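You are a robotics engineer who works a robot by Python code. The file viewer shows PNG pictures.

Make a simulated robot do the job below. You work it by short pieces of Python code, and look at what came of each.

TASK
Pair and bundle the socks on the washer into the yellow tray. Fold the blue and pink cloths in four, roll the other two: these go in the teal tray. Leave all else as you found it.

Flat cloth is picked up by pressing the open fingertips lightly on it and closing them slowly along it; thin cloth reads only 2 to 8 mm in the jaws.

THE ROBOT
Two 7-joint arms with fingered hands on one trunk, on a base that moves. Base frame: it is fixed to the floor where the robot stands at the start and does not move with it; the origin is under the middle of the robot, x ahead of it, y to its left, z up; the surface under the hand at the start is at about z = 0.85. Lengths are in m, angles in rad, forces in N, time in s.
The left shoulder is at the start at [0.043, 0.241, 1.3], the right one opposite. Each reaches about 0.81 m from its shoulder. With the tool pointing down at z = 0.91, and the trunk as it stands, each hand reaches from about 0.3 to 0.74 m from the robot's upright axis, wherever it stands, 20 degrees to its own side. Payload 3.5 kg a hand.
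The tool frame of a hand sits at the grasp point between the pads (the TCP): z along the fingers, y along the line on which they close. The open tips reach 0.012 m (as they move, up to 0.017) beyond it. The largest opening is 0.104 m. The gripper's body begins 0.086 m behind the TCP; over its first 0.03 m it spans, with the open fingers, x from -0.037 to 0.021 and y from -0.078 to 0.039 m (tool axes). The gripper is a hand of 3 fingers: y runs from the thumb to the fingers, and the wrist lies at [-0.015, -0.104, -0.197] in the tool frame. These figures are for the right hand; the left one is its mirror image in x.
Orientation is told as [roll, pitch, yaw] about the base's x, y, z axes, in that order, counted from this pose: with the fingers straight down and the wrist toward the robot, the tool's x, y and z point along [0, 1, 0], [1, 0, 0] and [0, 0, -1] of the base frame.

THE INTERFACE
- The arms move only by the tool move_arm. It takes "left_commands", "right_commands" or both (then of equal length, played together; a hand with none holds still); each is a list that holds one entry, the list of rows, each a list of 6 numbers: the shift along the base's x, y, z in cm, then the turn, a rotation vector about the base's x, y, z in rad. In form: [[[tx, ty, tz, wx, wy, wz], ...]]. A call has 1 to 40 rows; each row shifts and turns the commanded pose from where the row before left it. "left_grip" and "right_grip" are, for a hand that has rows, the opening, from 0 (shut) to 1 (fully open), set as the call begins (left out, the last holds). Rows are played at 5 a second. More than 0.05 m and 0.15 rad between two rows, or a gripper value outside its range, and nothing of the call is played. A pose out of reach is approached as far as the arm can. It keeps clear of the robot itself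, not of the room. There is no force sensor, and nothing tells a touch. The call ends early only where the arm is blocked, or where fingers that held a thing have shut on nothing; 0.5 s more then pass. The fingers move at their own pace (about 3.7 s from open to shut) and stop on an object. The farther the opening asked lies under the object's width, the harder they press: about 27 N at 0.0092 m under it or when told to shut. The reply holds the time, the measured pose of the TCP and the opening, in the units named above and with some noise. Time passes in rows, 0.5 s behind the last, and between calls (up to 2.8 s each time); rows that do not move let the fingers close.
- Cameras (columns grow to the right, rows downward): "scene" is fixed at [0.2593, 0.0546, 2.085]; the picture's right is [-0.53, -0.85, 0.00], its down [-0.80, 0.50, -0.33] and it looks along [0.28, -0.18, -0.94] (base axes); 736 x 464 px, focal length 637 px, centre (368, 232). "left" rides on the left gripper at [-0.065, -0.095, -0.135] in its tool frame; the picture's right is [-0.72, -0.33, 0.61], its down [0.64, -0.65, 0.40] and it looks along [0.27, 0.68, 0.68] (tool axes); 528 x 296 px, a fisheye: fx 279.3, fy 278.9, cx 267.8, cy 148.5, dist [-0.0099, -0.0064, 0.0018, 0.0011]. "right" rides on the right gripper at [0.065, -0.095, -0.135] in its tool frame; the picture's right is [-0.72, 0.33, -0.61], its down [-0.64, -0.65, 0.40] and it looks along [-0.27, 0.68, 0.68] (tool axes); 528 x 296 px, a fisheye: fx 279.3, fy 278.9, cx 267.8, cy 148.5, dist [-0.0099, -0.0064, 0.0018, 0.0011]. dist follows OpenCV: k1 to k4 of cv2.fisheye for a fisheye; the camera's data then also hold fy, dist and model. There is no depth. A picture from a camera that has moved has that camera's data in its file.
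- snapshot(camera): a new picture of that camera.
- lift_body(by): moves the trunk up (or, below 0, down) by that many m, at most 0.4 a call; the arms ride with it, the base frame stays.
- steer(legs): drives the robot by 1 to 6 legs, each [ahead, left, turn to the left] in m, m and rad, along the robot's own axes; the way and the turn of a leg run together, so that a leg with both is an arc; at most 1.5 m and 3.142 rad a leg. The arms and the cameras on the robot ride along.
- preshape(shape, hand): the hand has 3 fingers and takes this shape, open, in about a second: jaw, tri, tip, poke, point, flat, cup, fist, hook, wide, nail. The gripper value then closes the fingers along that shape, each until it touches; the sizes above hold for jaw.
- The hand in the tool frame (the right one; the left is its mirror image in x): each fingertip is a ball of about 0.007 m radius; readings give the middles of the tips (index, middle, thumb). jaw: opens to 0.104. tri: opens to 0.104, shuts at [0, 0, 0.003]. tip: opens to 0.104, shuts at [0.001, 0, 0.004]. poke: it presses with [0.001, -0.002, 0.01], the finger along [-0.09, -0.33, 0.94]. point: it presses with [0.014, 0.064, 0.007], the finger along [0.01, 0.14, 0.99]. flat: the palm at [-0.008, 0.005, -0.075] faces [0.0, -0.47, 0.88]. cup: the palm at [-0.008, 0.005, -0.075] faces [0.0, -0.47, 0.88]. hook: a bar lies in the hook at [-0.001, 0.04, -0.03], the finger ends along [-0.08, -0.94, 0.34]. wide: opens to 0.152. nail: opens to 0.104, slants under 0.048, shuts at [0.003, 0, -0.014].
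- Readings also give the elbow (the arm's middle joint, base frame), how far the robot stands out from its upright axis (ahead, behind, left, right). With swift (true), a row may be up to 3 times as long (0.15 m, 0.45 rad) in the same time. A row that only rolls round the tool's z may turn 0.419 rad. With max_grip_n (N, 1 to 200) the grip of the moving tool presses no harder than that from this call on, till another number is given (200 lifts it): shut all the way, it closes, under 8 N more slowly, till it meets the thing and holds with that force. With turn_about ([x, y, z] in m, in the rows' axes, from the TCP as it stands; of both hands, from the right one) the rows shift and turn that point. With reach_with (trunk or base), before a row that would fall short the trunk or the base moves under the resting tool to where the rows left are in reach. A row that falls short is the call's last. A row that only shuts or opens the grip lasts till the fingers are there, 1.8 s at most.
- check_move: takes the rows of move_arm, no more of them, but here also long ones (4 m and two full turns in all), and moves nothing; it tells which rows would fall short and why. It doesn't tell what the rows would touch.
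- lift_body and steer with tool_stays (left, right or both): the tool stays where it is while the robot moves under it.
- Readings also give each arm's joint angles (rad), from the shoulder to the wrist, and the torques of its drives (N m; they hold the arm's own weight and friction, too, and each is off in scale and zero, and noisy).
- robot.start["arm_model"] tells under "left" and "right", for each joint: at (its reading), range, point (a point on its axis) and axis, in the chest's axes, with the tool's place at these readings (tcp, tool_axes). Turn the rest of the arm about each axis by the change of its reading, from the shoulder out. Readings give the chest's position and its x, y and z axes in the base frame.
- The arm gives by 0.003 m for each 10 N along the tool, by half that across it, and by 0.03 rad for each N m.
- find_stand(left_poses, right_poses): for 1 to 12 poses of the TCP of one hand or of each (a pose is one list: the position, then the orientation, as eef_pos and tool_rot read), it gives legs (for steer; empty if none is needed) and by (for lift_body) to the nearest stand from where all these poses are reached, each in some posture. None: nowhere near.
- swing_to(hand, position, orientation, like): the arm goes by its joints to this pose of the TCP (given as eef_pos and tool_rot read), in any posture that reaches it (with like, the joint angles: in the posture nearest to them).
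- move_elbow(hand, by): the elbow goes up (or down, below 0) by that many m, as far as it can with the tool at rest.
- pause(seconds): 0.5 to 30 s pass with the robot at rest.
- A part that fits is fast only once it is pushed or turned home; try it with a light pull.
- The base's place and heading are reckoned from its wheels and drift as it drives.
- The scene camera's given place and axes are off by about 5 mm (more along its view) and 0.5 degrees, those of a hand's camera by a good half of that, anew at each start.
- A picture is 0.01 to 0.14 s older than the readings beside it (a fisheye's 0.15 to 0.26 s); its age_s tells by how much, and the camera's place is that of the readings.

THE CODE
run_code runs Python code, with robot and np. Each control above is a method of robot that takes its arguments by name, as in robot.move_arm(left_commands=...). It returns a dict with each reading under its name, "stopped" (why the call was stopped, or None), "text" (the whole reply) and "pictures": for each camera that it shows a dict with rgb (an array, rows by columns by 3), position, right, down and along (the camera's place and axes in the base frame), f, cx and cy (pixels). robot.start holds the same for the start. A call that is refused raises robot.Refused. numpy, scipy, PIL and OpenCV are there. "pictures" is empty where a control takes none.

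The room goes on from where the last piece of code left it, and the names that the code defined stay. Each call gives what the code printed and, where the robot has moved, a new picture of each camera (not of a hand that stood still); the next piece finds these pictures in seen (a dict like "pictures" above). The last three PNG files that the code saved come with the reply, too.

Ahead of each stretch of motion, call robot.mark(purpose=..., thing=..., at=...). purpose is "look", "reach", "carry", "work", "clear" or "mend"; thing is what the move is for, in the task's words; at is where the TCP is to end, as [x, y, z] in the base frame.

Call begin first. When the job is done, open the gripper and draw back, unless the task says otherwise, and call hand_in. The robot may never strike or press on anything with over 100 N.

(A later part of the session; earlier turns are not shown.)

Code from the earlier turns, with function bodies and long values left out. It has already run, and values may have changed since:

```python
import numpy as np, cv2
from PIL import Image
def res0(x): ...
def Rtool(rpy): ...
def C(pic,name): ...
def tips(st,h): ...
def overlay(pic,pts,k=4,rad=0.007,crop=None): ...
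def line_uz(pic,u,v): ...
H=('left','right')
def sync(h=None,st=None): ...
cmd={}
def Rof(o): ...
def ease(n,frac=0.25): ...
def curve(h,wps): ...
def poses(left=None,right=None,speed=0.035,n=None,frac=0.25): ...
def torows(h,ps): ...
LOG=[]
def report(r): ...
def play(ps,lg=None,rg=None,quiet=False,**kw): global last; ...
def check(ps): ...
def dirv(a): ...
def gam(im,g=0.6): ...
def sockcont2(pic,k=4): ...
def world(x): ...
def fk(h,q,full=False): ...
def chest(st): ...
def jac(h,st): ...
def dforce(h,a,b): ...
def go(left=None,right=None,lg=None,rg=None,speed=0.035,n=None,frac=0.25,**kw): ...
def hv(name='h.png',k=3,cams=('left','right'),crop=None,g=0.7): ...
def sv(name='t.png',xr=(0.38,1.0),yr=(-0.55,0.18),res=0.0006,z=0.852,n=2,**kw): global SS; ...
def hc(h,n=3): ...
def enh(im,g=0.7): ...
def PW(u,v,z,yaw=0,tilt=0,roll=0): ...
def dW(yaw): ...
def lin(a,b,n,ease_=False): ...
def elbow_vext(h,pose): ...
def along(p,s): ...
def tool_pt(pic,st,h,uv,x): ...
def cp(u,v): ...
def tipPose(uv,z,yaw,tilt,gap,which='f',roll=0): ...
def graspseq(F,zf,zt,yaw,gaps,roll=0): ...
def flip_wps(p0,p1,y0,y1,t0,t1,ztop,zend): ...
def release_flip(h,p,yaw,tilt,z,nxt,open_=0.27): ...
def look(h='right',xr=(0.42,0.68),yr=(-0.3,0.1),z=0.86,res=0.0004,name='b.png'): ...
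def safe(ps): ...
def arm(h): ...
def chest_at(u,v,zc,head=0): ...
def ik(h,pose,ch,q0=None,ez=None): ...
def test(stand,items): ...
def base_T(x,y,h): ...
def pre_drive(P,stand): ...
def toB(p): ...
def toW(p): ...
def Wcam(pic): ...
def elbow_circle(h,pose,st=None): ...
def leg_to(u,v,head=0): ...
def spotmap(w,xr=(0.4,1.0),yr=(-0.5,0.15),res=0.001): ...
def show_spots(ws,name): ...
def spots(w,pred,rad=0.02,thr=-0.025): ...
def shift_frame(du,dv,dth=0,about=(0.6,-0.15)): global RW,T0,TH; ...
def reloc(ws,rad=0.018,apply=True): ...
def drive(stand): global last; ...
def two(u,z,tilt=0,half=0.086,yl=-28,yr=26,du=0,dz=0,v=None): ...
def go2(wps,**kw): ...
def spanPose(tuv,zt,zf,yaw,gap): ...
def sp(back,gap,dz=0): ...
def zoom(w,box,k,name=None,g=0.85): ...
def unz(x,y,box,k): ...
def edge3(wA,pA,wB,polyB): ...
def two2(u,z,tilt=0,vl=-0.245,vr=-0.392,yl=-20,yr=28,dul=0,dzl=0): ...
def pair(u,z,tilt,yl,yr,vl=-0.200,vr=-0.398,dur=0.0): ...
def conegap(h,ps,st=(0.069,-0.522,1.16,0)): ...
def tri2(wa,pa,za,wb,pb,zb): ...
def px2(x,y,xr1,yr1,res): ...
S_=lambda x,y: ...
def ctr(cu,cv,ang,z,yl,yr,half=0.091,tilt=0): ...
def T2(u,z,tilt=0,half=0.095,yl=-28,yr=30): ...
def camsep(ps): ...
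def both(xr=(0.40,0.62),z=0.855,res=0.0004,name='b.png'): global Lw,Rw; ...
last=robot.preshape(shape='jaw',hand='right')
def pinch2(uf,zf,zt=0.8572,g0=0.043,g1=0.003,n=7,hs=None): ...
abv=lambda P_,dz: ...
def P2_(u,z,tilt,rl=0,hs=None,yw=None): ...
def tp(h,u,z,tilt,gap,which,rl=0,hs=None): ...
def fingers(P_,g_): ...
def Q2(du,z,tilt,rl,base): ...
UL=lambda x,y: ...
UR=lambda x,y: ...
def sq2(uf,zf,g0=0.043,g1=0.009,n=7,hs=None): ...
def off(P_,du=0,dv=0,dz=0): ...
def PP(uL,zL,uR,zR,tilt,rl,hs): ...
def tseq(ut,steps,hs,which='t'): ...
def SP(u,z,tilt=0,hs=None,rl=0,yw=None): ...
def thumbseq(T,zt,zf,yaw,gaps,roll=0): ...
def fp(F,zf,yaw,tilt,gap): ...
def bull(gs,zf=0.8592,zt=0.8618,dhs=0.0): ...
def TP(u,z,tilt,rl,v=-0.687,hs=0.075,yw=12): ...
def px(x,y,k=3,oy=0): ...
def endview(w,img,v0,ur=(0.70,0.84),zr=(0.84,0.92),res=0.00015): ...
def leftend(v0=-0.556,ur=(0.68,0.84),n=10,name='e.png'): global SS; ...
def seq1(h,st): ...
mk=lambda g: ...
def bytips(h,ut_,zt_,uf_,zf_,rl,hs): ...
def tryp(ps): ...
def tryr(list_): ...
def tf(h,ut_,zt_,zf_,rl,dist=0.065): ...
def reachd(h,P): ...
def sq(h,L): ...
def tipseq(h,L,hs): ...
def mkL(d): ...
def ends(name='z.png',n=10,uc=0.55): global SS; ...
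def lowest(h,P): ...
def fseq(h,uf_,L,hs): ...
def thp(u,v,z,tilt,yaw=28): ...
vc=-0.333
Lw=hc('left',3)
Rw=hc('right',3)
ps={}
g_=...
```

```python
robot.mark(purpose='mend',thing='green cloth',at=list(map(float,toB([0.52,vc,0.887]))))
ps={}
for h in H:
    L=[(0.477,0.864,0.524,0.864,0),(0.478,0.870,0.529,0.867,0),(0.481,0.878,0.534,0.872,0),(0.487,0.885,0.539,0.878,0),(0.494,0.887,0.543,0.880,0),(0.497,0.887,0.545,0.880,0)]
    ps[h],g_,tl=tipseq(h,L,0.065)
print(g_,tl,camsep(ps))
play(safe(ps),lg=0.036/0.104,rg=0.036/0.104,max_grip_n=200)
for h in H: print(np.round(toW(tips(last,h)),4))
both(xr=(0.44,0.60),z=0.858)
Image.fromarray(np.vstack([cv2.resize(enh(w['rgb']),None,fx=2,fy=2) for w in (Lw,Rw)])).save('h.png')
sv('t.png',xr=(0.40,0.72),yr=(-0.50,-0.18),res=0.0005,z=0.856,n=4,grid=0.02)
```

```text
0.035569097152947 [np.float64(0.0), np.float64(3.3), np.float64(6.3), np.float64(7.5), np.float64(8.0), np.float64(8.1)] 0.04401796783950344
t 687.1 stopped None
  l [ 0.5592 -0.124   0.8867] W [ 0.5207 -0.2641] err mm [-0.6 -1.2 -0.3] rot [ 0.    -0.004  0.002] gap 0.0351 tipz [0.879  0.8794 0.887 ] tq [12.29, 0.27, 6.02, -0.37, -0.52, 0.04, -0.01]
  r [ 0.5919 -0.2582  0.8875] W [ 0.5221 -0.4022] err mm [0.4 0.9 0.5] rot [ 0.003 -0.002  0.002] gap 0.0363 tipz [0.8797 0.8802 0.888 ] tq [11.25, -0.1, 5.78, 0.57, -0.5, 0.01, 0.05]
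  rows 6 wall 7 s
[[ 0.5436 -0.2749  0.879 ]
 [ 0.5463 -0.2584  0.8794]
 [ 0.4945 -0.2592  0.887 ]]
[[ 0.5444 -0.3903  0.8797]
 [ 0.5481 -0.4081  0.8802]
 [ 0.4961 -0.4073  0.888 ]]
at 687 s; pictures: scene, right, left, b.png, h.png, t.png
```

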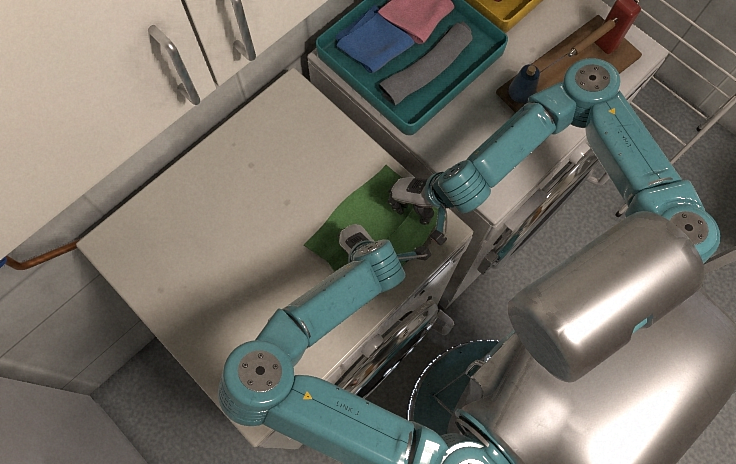

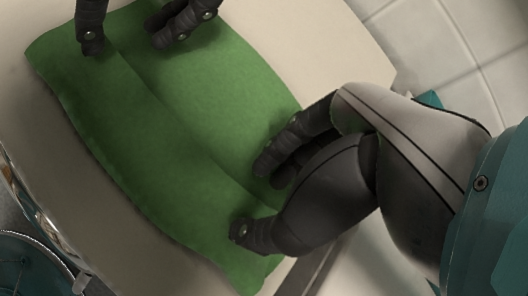

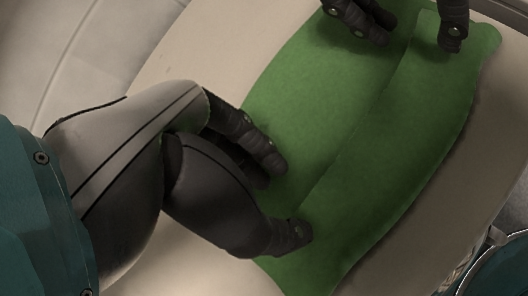

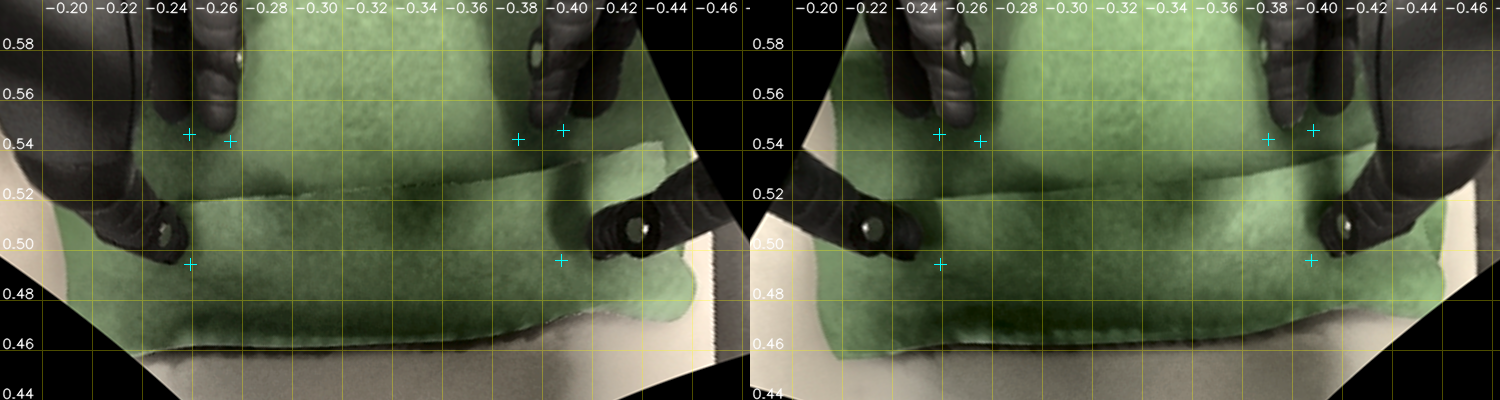

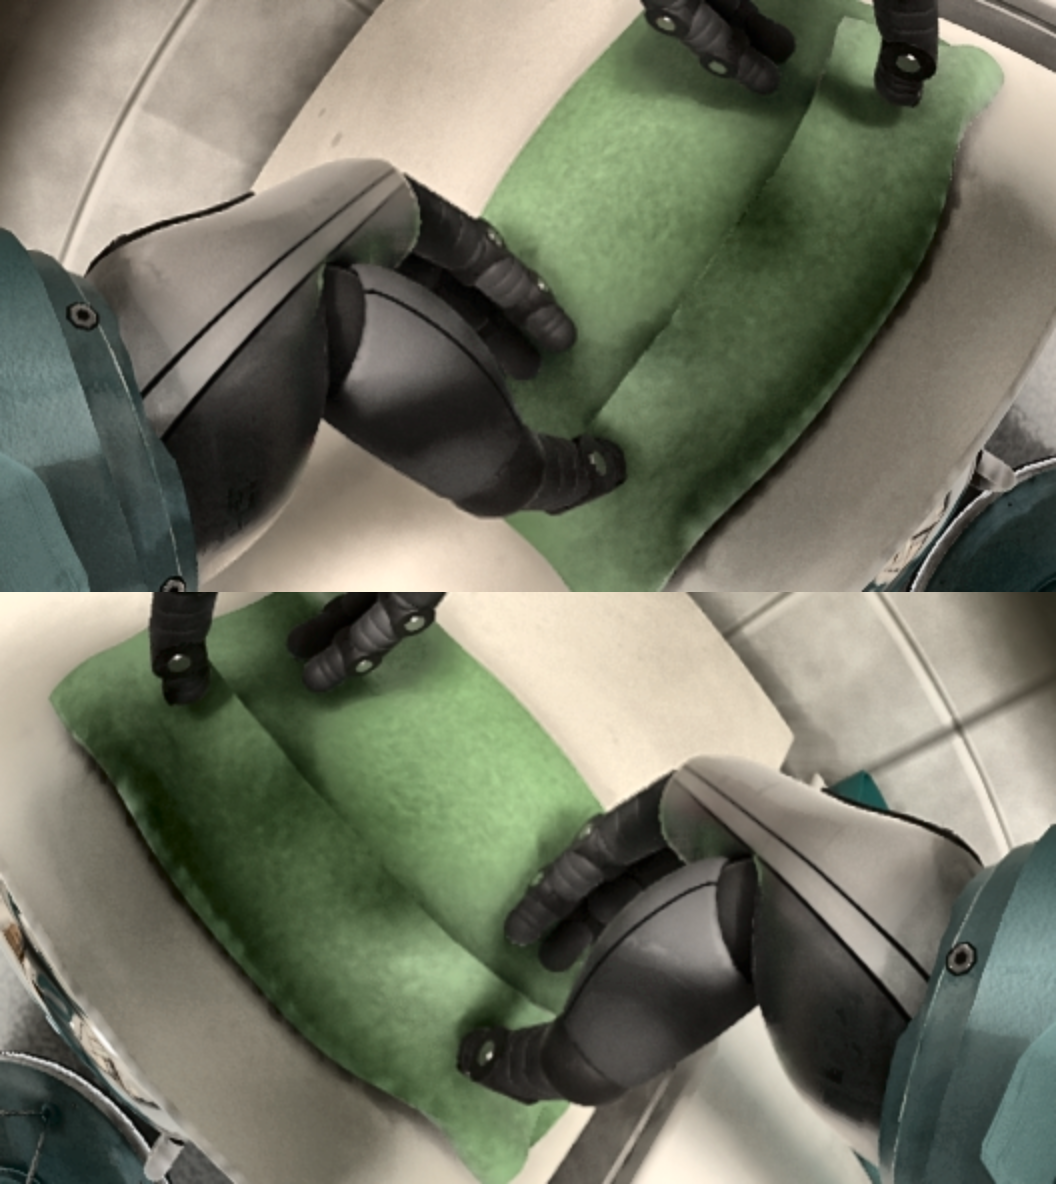

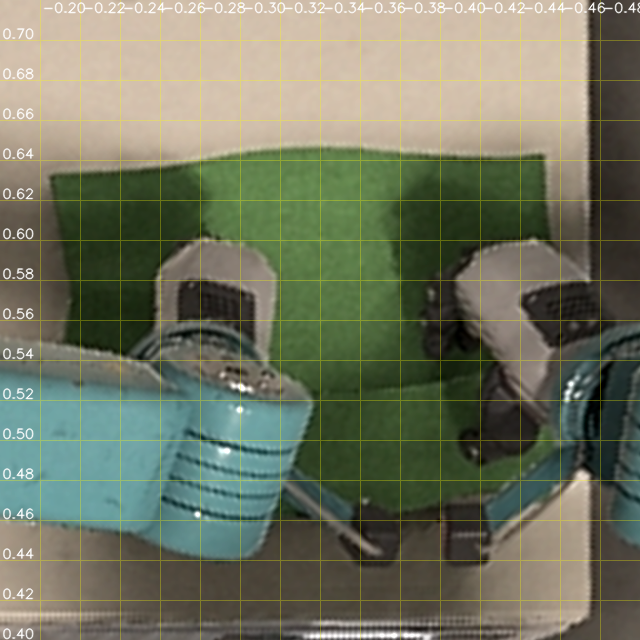

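```python
S={'left':(0.4855,0.535,0.474,0.560),'right':(0.4995,0.549,0.476,0.562)}
ps={}
for h in H:
    a,b,c,d=S[h]
    P_=bytips(h,a,0.866,b,0.8602,0,0.065)[0]; ps[h]=lin(cmd[h],P_,4,True)
play(safe(ps),quiet=True)
for h in H: print(np.round(toW(tips(last,h)),4))
ps={}
for h in H:
    a,b,c,d=S[h]
    L=[(a+(c-a)*s,0.866+0.001*s,b+(d-b)*s,0.8602,0) for s in list(np.linspace(1/7,1,7))]
    ps[h],g_,tl=tipseq(h,L,0.064)
print(g_,camsep(ps))
play(safe(ps),lg=g_/0.104,rg=g_/0.104)
for h in H: print(np.round(toW(tips(last,h)),4))
both(xr=(0.44,0.60),z=0.858)
Image.fromarray(np.vstack([cv2.resize(enh(w['rgb']),None,fx=2,fy=2) for w in (Lw,Rw)])).save('h.png')
sv('t.png',xr=(0.40,0.72),yr=(-0.50,-0.18),res=0.0005,z=0.856,n=4,grid=0.02)
```

```text
[[ 0.5334 -0.2748  0.8603]
 [ 0.5362 -0.2583  0.8606]
 [ 0.4842 -0.2589  0.8669]]
[[ 0.5474 -0.391   0.8603]
 [ 0.551  -0.4088  0.8609]
 [ 0.4988 -0.408   0.8672]]
0.07418386155617616 0.04729208867065847
t 690.3 stopped None
  l [ 0.5549 -0.1216  0.8678] W [ 0.517  -0.2608] err mm [-0.1 -0.9  0.7] rot [ 0.002 -0.002  0.004] gap 0.0584 tipz [0.8606 0.8599 0.8679] tq [10.6, 0.08, 4.73, 0.07, -0.06, -0.02, 0.03]
  r [ 0.5904 -0.2615  0.868 ] W [ 0.5199 -0.4051] err mm [0.4 1.1 0.9] rot [ 0.002 -0.004  0.002] gap 0.0722 tipz [0.8606 0.8609 0.8683] tq [10.53, 0.87, 5.36, 0.72, -0.32, -0.06, 0.03]
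  rows 7 wall 8 s
[[ 0.5535 -0.2741  0.8606]
 [ 0.5606 -0.2584  0.8599]
 [ 0.4897 -0.2557  0.8679]]
[[ 0.561  -0.3911  0.8606]
 [ 0.5637 -0.4074  0.8609]
 [ 0.476  -0.4152  0.8683]]
at 691 s; pictures: scene, right, left, b.png, h.png, t.png
```

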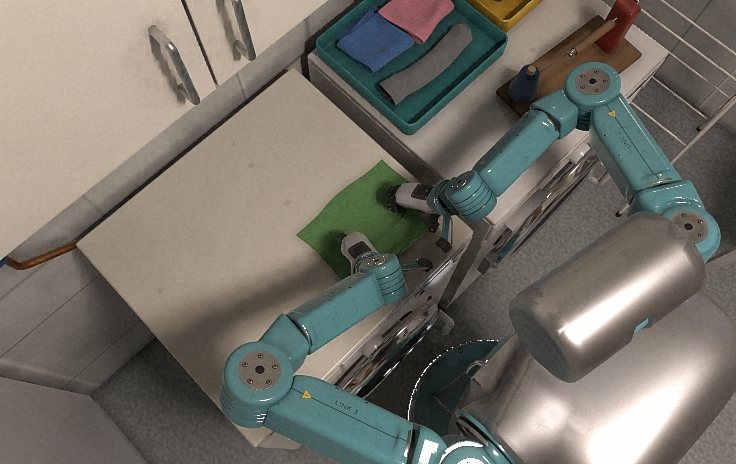

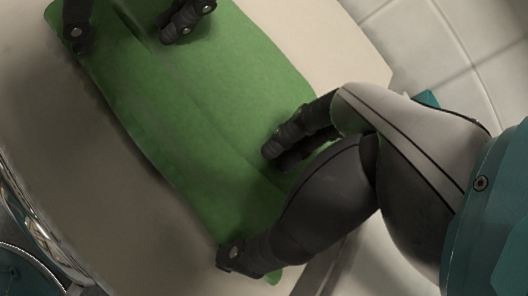

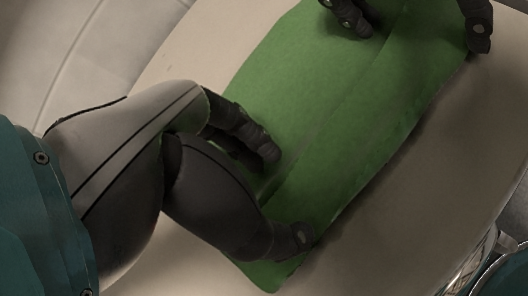

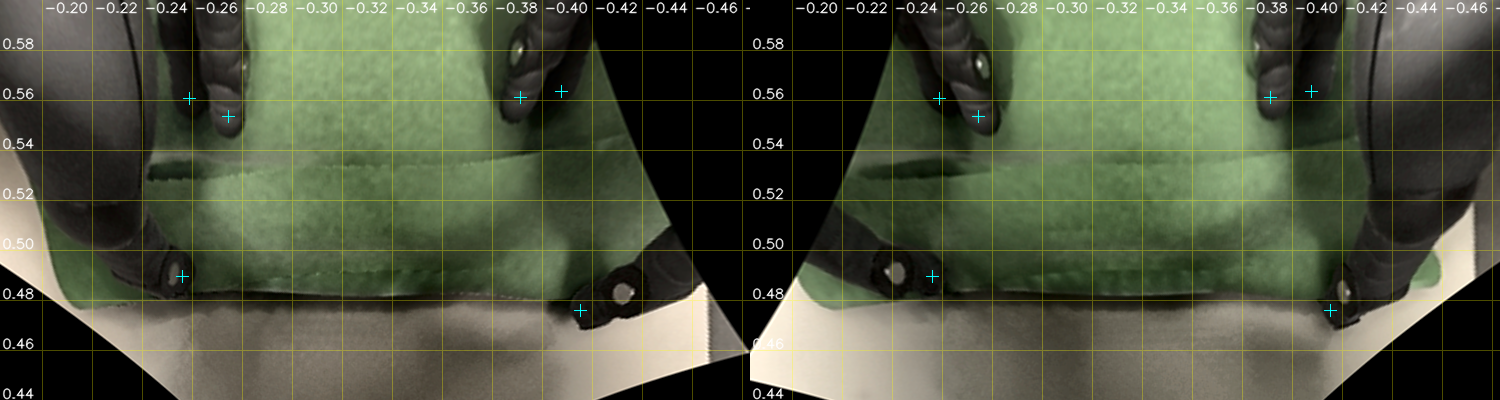

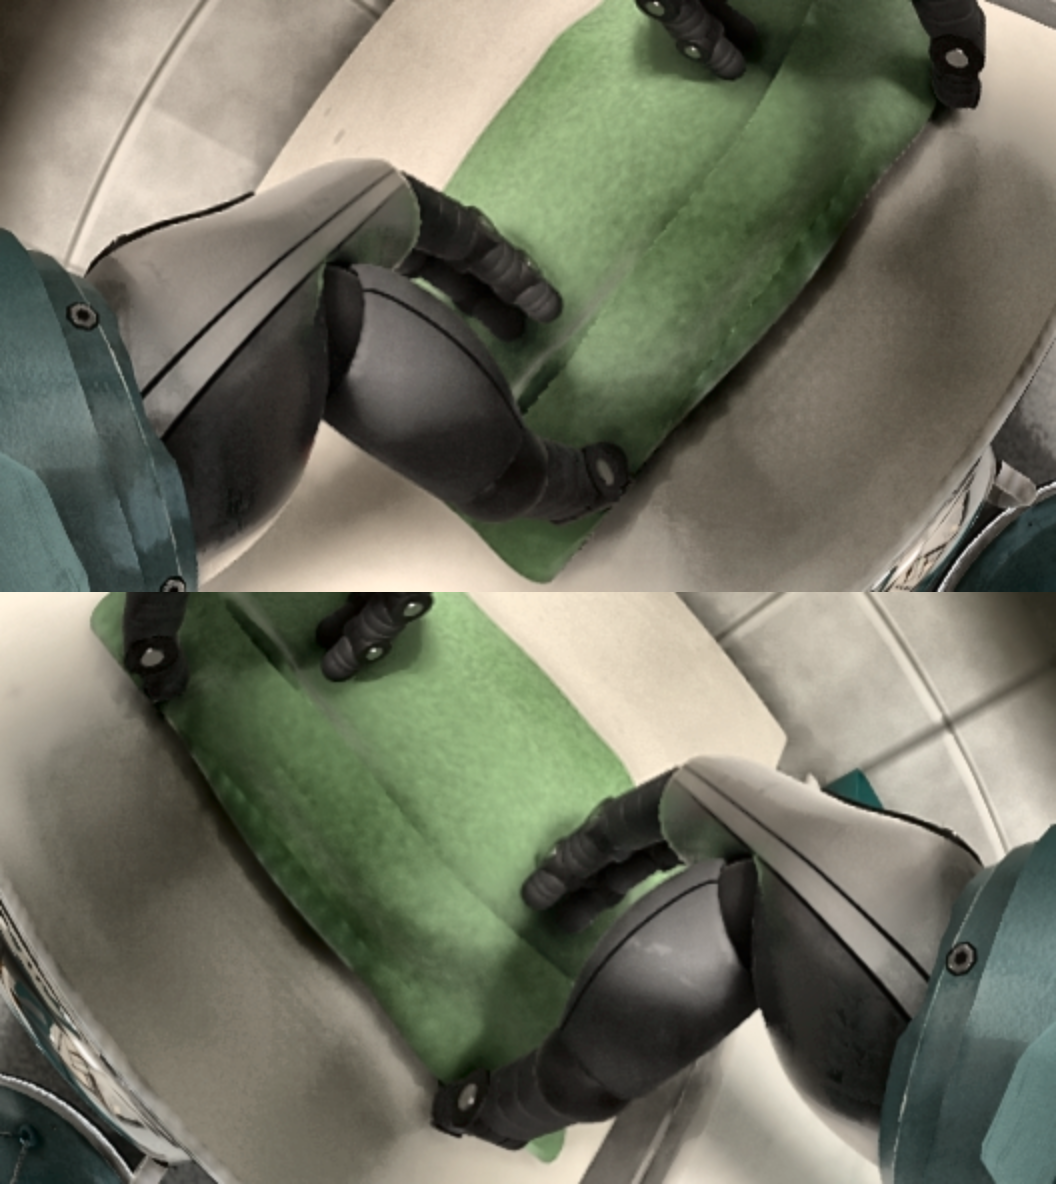

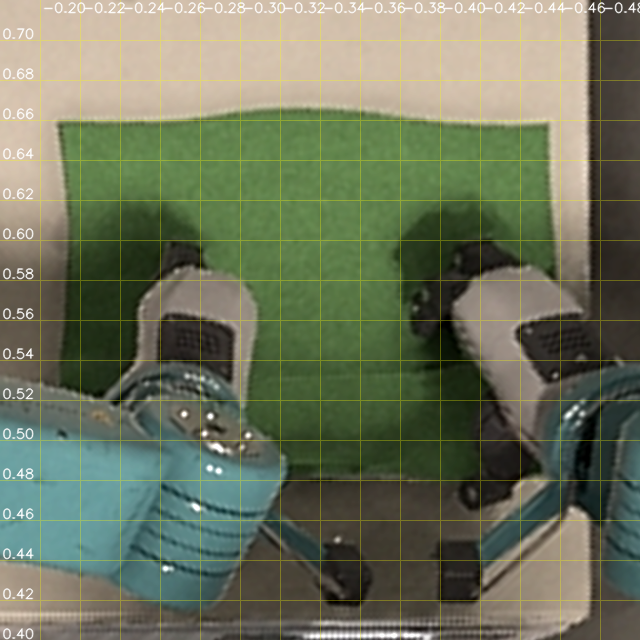

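```python
HS=0.068
sq={'left':pinch2((0.524,0.531),0.8628,g0=0.044,g1=0.007,n=8)['left'],'right':pinch2((0.524,0.531),0.8628,g0=0.048,g1=0.007,n=8)['right']}
robot.mark(purpose='reach',thing='green cloth',at=list(map(float,(sq['left'][0][0]+sq['right'][0][0])/2)))
wl={h:[off(cmd[h],-0.001,0,0.010),off(sq[h][0],0.008,0,0.026),abv(sq[h][0],0.022)] for h in H}
ps=poses(wl['left'],wl['right'],n=6); print(camsep(ps))
play(safe(ps),lg=0.044/0.104,rg=0.048/0.104)
for h in H: print(np.round(toW(tips(last,h)),4))
both(xr=(0.44,0.60),z=0.858)
Image.fromarray(np.vstack([cv2.resize(enh(w['rgb']),None,fx=2,fy=2) for w in (Lw,Rw)])).save('h.png')
```

```text
0.05408658511557182
t 691.6 stopped stopped in row 4 (left hand): the held thing left the tool; the commanded pose is now the measured one
  l [ 0.5492 -0.1222  0.8863] W [ 0.5113 -0.2601] err mm [15.7  2.5  0.8] rot [-0.004  0.083  0.004] gap 0.0379 tipz [0.8827 0.8827 0.8829] tq [11.49, 0.23, 5.61, 0.06, -0.66, -0.2, 0.06]
  r [ 0.5862 -0.2634  0.8864] W [ 0.5153 -0.406 ] err mm [14.1  4.8  0.9] rot [-0.037  0.072  0.002] gap 0.0434 tipz [0.8834 0.8841 0.8839] tq [10.37, -0.19, 5.53, 0.68, -0.59, -0.09, 0.05]
  rows 6 wall 3 s
time_s: 691.6
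left_eef_pos: [0.5492, -0.1222, 0.8863]
left_tool_rot: [-0.002, -0.014, 0.023]
left_finger_gap: 0.0379
left_shape: jaw
left_fingertips: [[-0.0062, 0.0283, 0.004], [0.0107, 0.0291, 0.004], [-0.0005, -0.028, 0.003]]
left_joint angles: [1.922, 0.531, -2.059, 2.272, 0.728, -1.227, 1.794]
left_joint torques: [11.49, 0.23, 5.61, 0.06, -0.66, -0.2, 0.06]
left_elbow: [0.396, 0.143, 1.195]
right_eef_pos: [0.5862, -0.2634, 0.8864]
right_tool_rot: [-0.003, -0.009, 0.44]
right_finger_gap: 0.0434
right_shape: jaw
right_fingertips: [[0.006, 0.0286, 0.0032], [-0.0113, 0.03, 0.0026], [0.0, -0.0269, 0.0023]]
right_joint angles: [1.552, 0.585, -1.667, 2.238, 0.672, -1.457, 1.513]
right_joint torques: [10.37, -0.19, 5.53, 0.68, -0.59, -0.09, 0.05]
right_elbow: [0.558, -0.593, 1.106]
left joints allow a turn about the tool's z of: [0.873, -1.571]
right joints allow a turn about the tool's z of: [1.571, -4.189]
trunk travel left (down, up): [-0.255, 0.499]
robot x, y, heading: [0.1393, -0.2969, 0.232]
stands out: [0.51, 0.24, 0.44, 0.44]
chest position: [0.1968, -0.2843, 1.1612]
chest axes: [[0.9605, 0.2236, -0.1659], [-0.2267, 0.974, 0.0], [0.1616, 0.0376, 0.9861]]
stopped in row 4 (left hand): the held thing left the tool; the commanded pose is now the measured one
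Traceback (most recent call last):
  File "code313", line 7, in <module>
    play(safe(ps),lg=0.044/0.104,rg=0.048/0.104)
    ~~~~^^^^^^^^^^^^^^^^^^^^^^^^^^^^^^^^^^^^^^^^
  File "code7", line 65, in play
    print(r['text']); raise RuntimeError('stopped: %s'%r['stopped'])
                      ^^^^^^^^^^^^^^^^^^^^^^^^^^^^^^^^^^^^^^^^^^^^^^
RuntimeError: stopped: stopped in row 4 (left hand): the held thing left the tool; the commanded pose is now the measured one
at 692 s; pictures: scene, right, left
```

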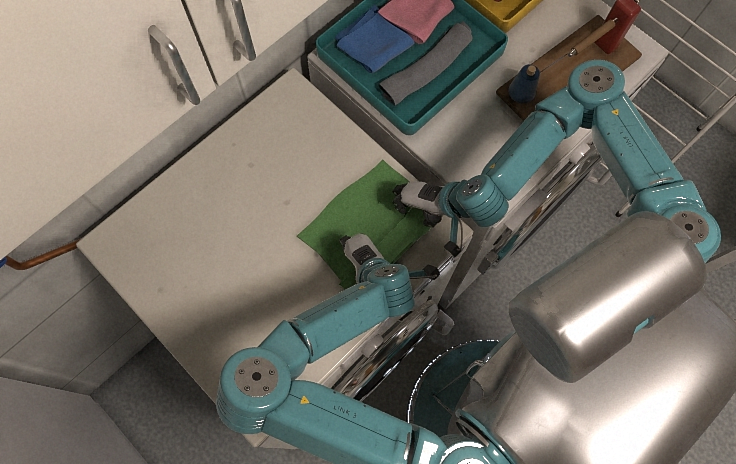

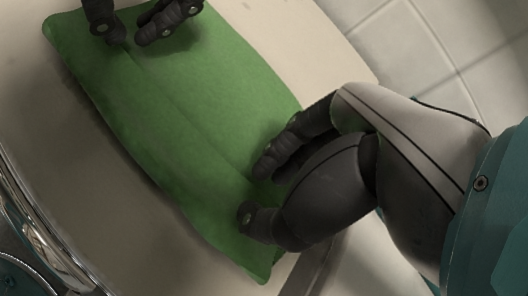

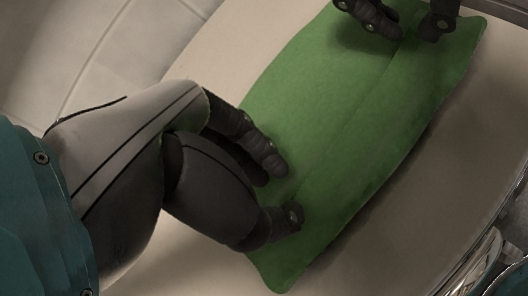

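```python
sync()
ps={h:lin(cmd[h],abv(sq[h][0],0.022),6,True) for h in H}
play(safe(ps),lg=0.044/0.104,rg=0.048/0.104,max_grip_n=10)
for h in H: print(np.round(toW(tips(last,h)),4))
both(xr=(0.44,0.60),z=0.858)
Image.fromarray(np.vstack([cv2.resize(enh(w['rgb']),None,fx=2,fy=2) for w in (Lw,Rw)])).save('h.png')
```

```text
t 693.1 stopped None
  l [ 0.5337 -0.1245  0.8849] W [ 0.4957 -0.2588] err mm [ 0.2  0.2 -0.6] rot [-0.002  0.004  0.004] gap 0.0433 tipz [0.8837 0.8836 0.879 ] tq [11.74, 0.31, 5.55, 0.69, -0.7, -0.24, 0.04]
  r [ 0.5724 -0.2686  0.8851] W [ 0.5007 -0.4079] err mm [ 0.3 -0.4 -0.4] rot [-0.002 -0.002  0.002] gap 0.0472 tipz [0.8837 0.8846 0.8788] tq [9.69, 0.56, 5.17, 1.2, -0.7, -0.16, 0.07]
  rows 6 wall 2 s
[[ 0.523  -0.2704  0.8837]
 [ 0.5266 -0.2543  0.8836]
 [ 0.4671 -0.253   0.879 ]]
[[ 0.5296 -0.396   0.8837]
 [ 0.5329 -0.412   0.8846]
 [ 0.4694 -0.4146  0.8788]]
at 693 s; pictures: scene, right, left, b.png, h.png
```

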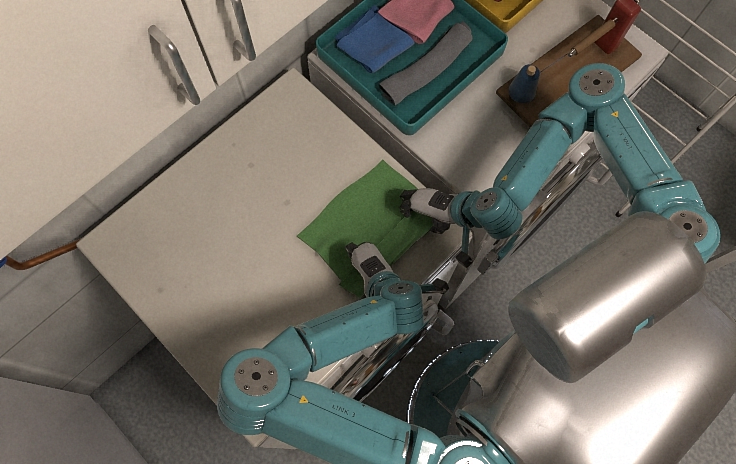

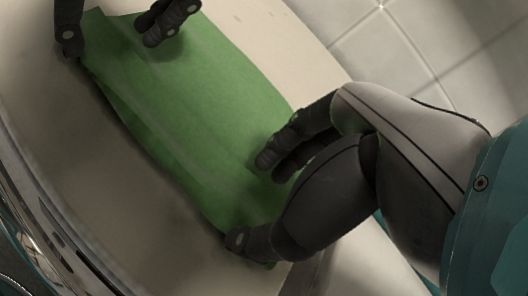

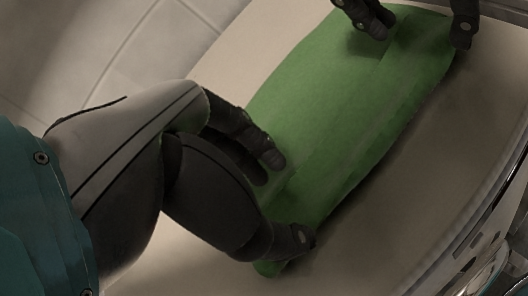

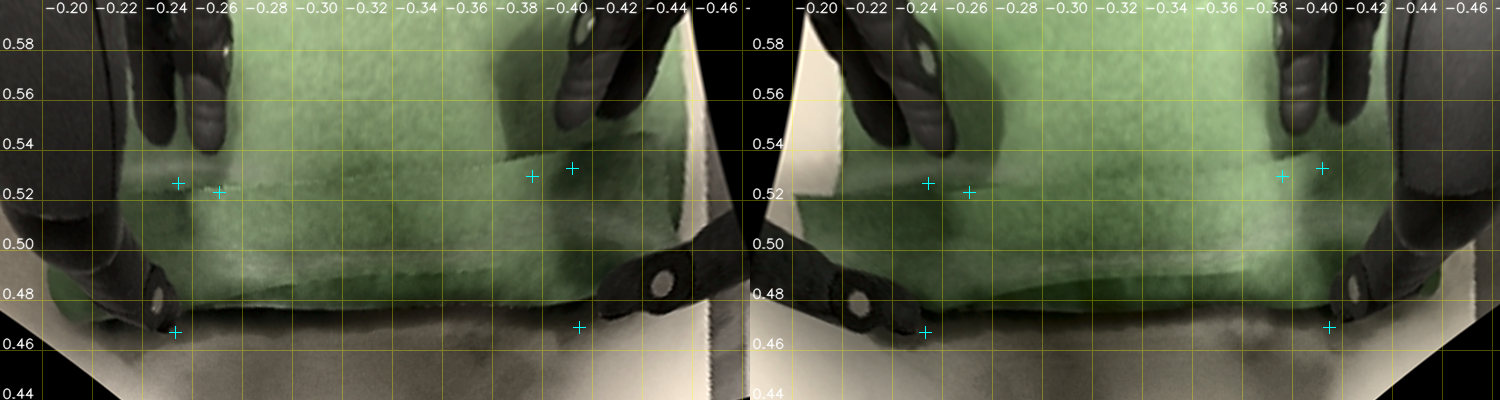

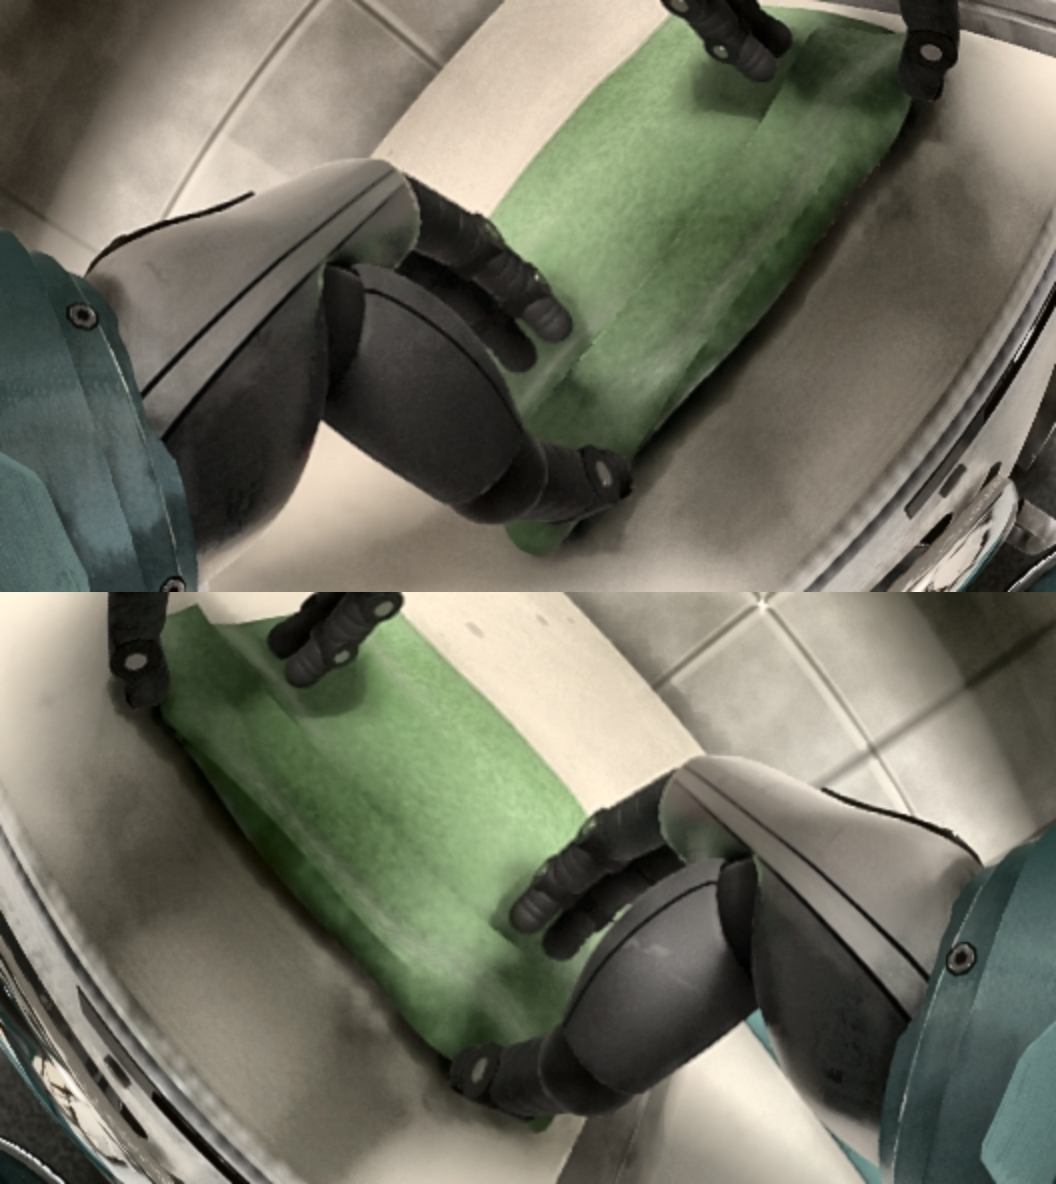

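```python
sq={'left':pinch2((0.5175,0.528),0.8628,g0=0.044,g1=0.007,n=8)['left'],'right':pinch2((0.5175,0.528),0.8628,g0=0.048,g1=0.007,n=8)['right']}
ps={h:lin(cmd[h],sq[h][0],4,True) for h in H}; play(safe(ps),quiet=True)
for h in H: print(np.round(toW(tips(last,h)),4))
ps={h:sq[h][1:]+[sq[h][-1]] for h in H}; print(camsep(ps))
robot.mark(purpose='work',thing='green cloth',at=list(map(float,(ps['left'][-1][0]+ps['right'][-1][0])/2)))
play(safe(ps),lg=0,rg=0,max_grip_n=10)
print(last['left_fingertips'],last['right_fingertips'])
Lw=hc('left',3); Rw=hc('right',3)
Image.fromarray(np.vstack([cv2.resize(enh(w['rgb']),None,fx=2,fy=2) for w in (Lw,Rw)])).save('h.png')
ends(uc=0.52)
```

```text
[[ 0.5167 -0.2705  0.8639]
 [ 0.5202 -0.2544  0.8638]
 [ 0.4607 -0.2531  0.859 ]]
[[ 0.5268 -0.3957  0.8635]
 [ 0.5301 -0.4117  0.8644]
 [ 0.4666 -0.4144  0.8584]]
0.06506868174524479
t 696.3 stopped None
  l [ 0.5452 -0.1264  0.8677] W [ 0.5065 -0.2632] err mm [-0.1 -0.6  4.3] rot [-0.002 -0.002 -0.002] gap 0.0 tipz [0.8644 0.8622 0.8591] tq [7.45, -0.05, 2.36, 0.65, 0.33, 0.27, 0.02]
  r [ 0.586  -0.2602  0.8679] W [ 0.5159 -0.4028] err mm [-1.4  0.2  4.5] rot [ 0.003 -0.001  0.002] gap 0.0 tipz [0.8649 0.8656 0.8595] tq [6.66, 1.44, 2.45, -0.41, 0.14, -0.17, -0.06]
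  rows 8 wall 13 s
[[-0.0066, 0.0072, 0.0054], [0.0114, 0.0037, 0.0067], [-0.0003, -0.0158, 0.0045]] [[0.0066, 0.0063, 0.0049], [-0.0107, 0.0076, 0.0045], [0.0001, -0.0157, 0.0043]]
at 697 s; pictures: scene, right, left, h.png, z.png
```

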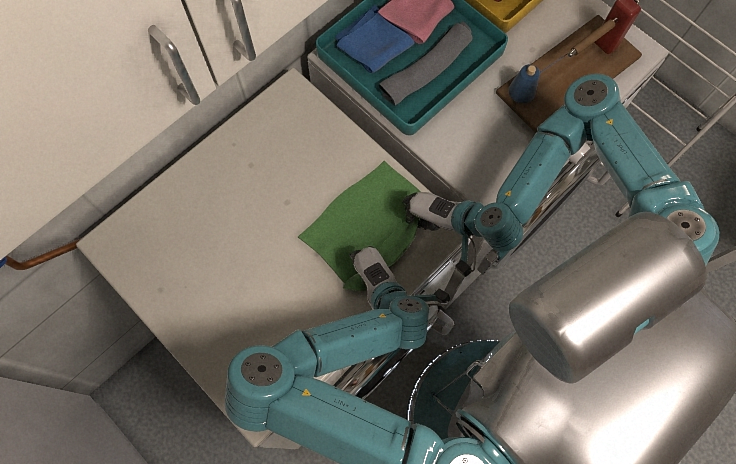

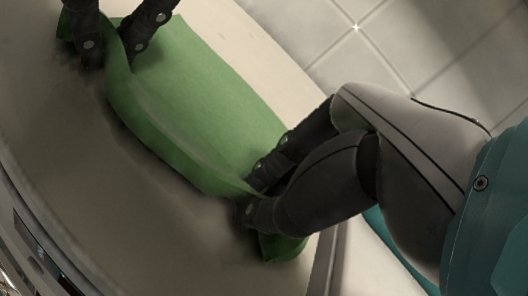

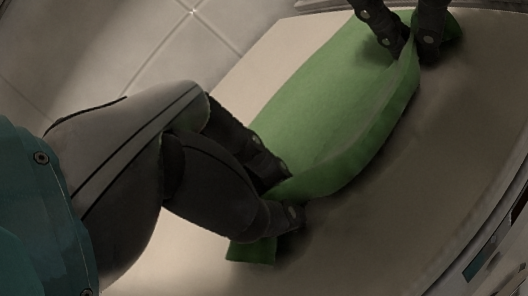

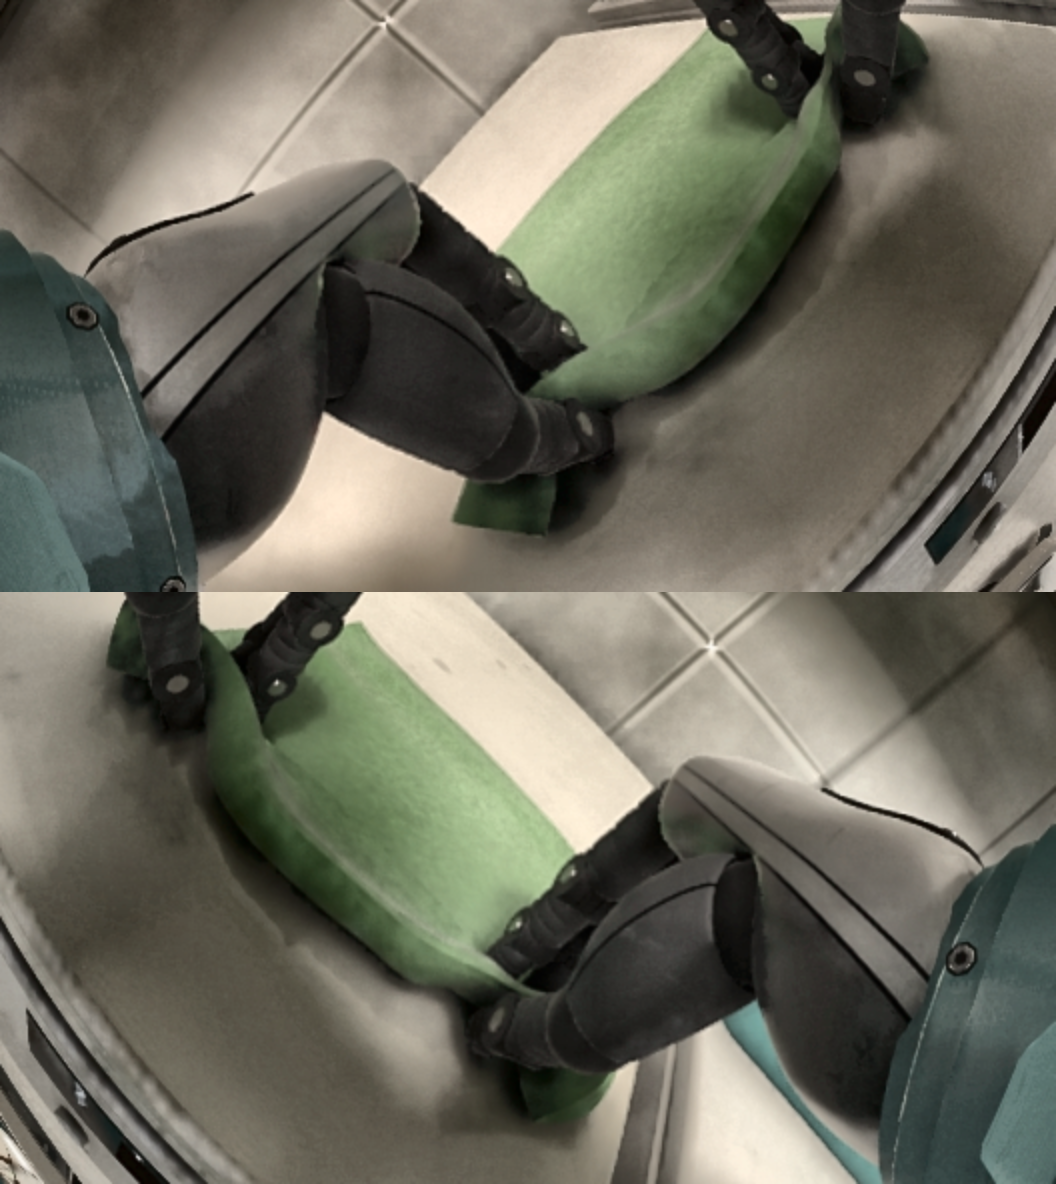

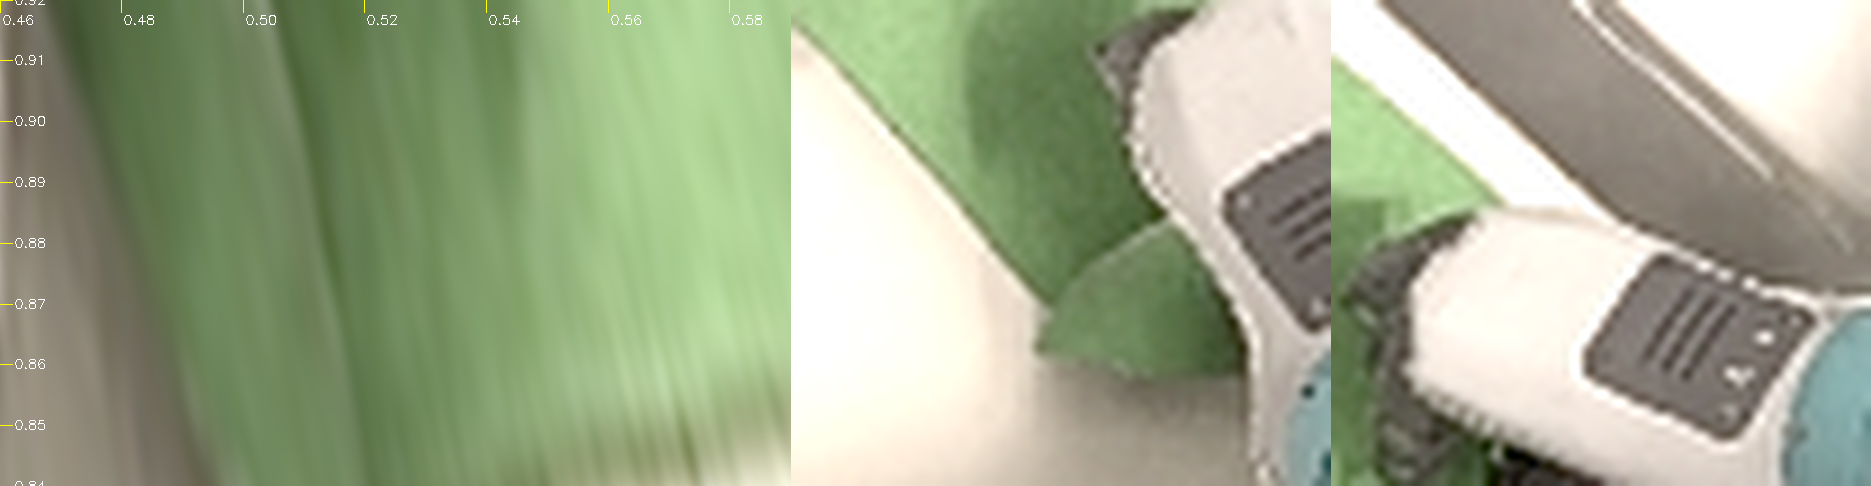

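```python
wp=[PP(0.508,0.880,0.517,0.880,0,4,0.071),PP(0.514,0.890,0.520,0.890,25,9,0.073),PP(0.526,0.888,0.529,0.888,48,12,0.074)]
ps=poses([w[0] for w in wp],[w[1] for w in wp],n=12); print(camsep(ps)); safe(ps); play(ps)
print(last['left_fingertips'],last['right_fingertips'])
Lw=hc('left',3); Rw=hc('right',3)
Image.fromarray(np.vstack([cv2.resize(enh(w['rgb']),None,fx=2,fy=2) for w in (Lw,Rw)])).save('h.png')
ends(uc=0.52)
sv('t.png',xr=(0.40,0.72),yr=(-0.50,-0.18),res=0.0005,z=0.86,n=4,grid=0.02)
```

```text
0.0600549773591715
t 699.6 stopped None
  l [ 0.5645 -0.1192  0.889 ] W [ 0.5269 -0.2606] err mm [ 1.2 -1.4  1. ] rot [-0.008 -0.004  0.   ] gap 0.0 tipz [0.8843 0.8827 0.897 ] tq [14.58, 1.13, 5.59, -1.21, -0.2, -0.61, -0.17]
  r [ 0.5995 -0.2597  0.889 ] W [ 0.5291 -0.4054] err mm [-0.2  1.6  1. ] rot [ 0.007 -0.001 -0.003] gap 0.0 tipz [0.8843 0.8803 0.8967] tq [13.62, 0.93, 5.25, -0.09, 0.0, -0.66, -0.19]
  rows 12 wall 15 s
[[-0.0073, 0.0041, 0.0042], [0.0107, 0.0039, 0.0028], [0.0003, -0.0149, 0.0046]] [[0.0053, 0.0044, 0.0034], [-0.0111, 0.0048, 0.0054], [0.0007, -0.015, 0.0053]]
at 700 s; pictures: scene, right, left, h.png, z.png, t.png
```

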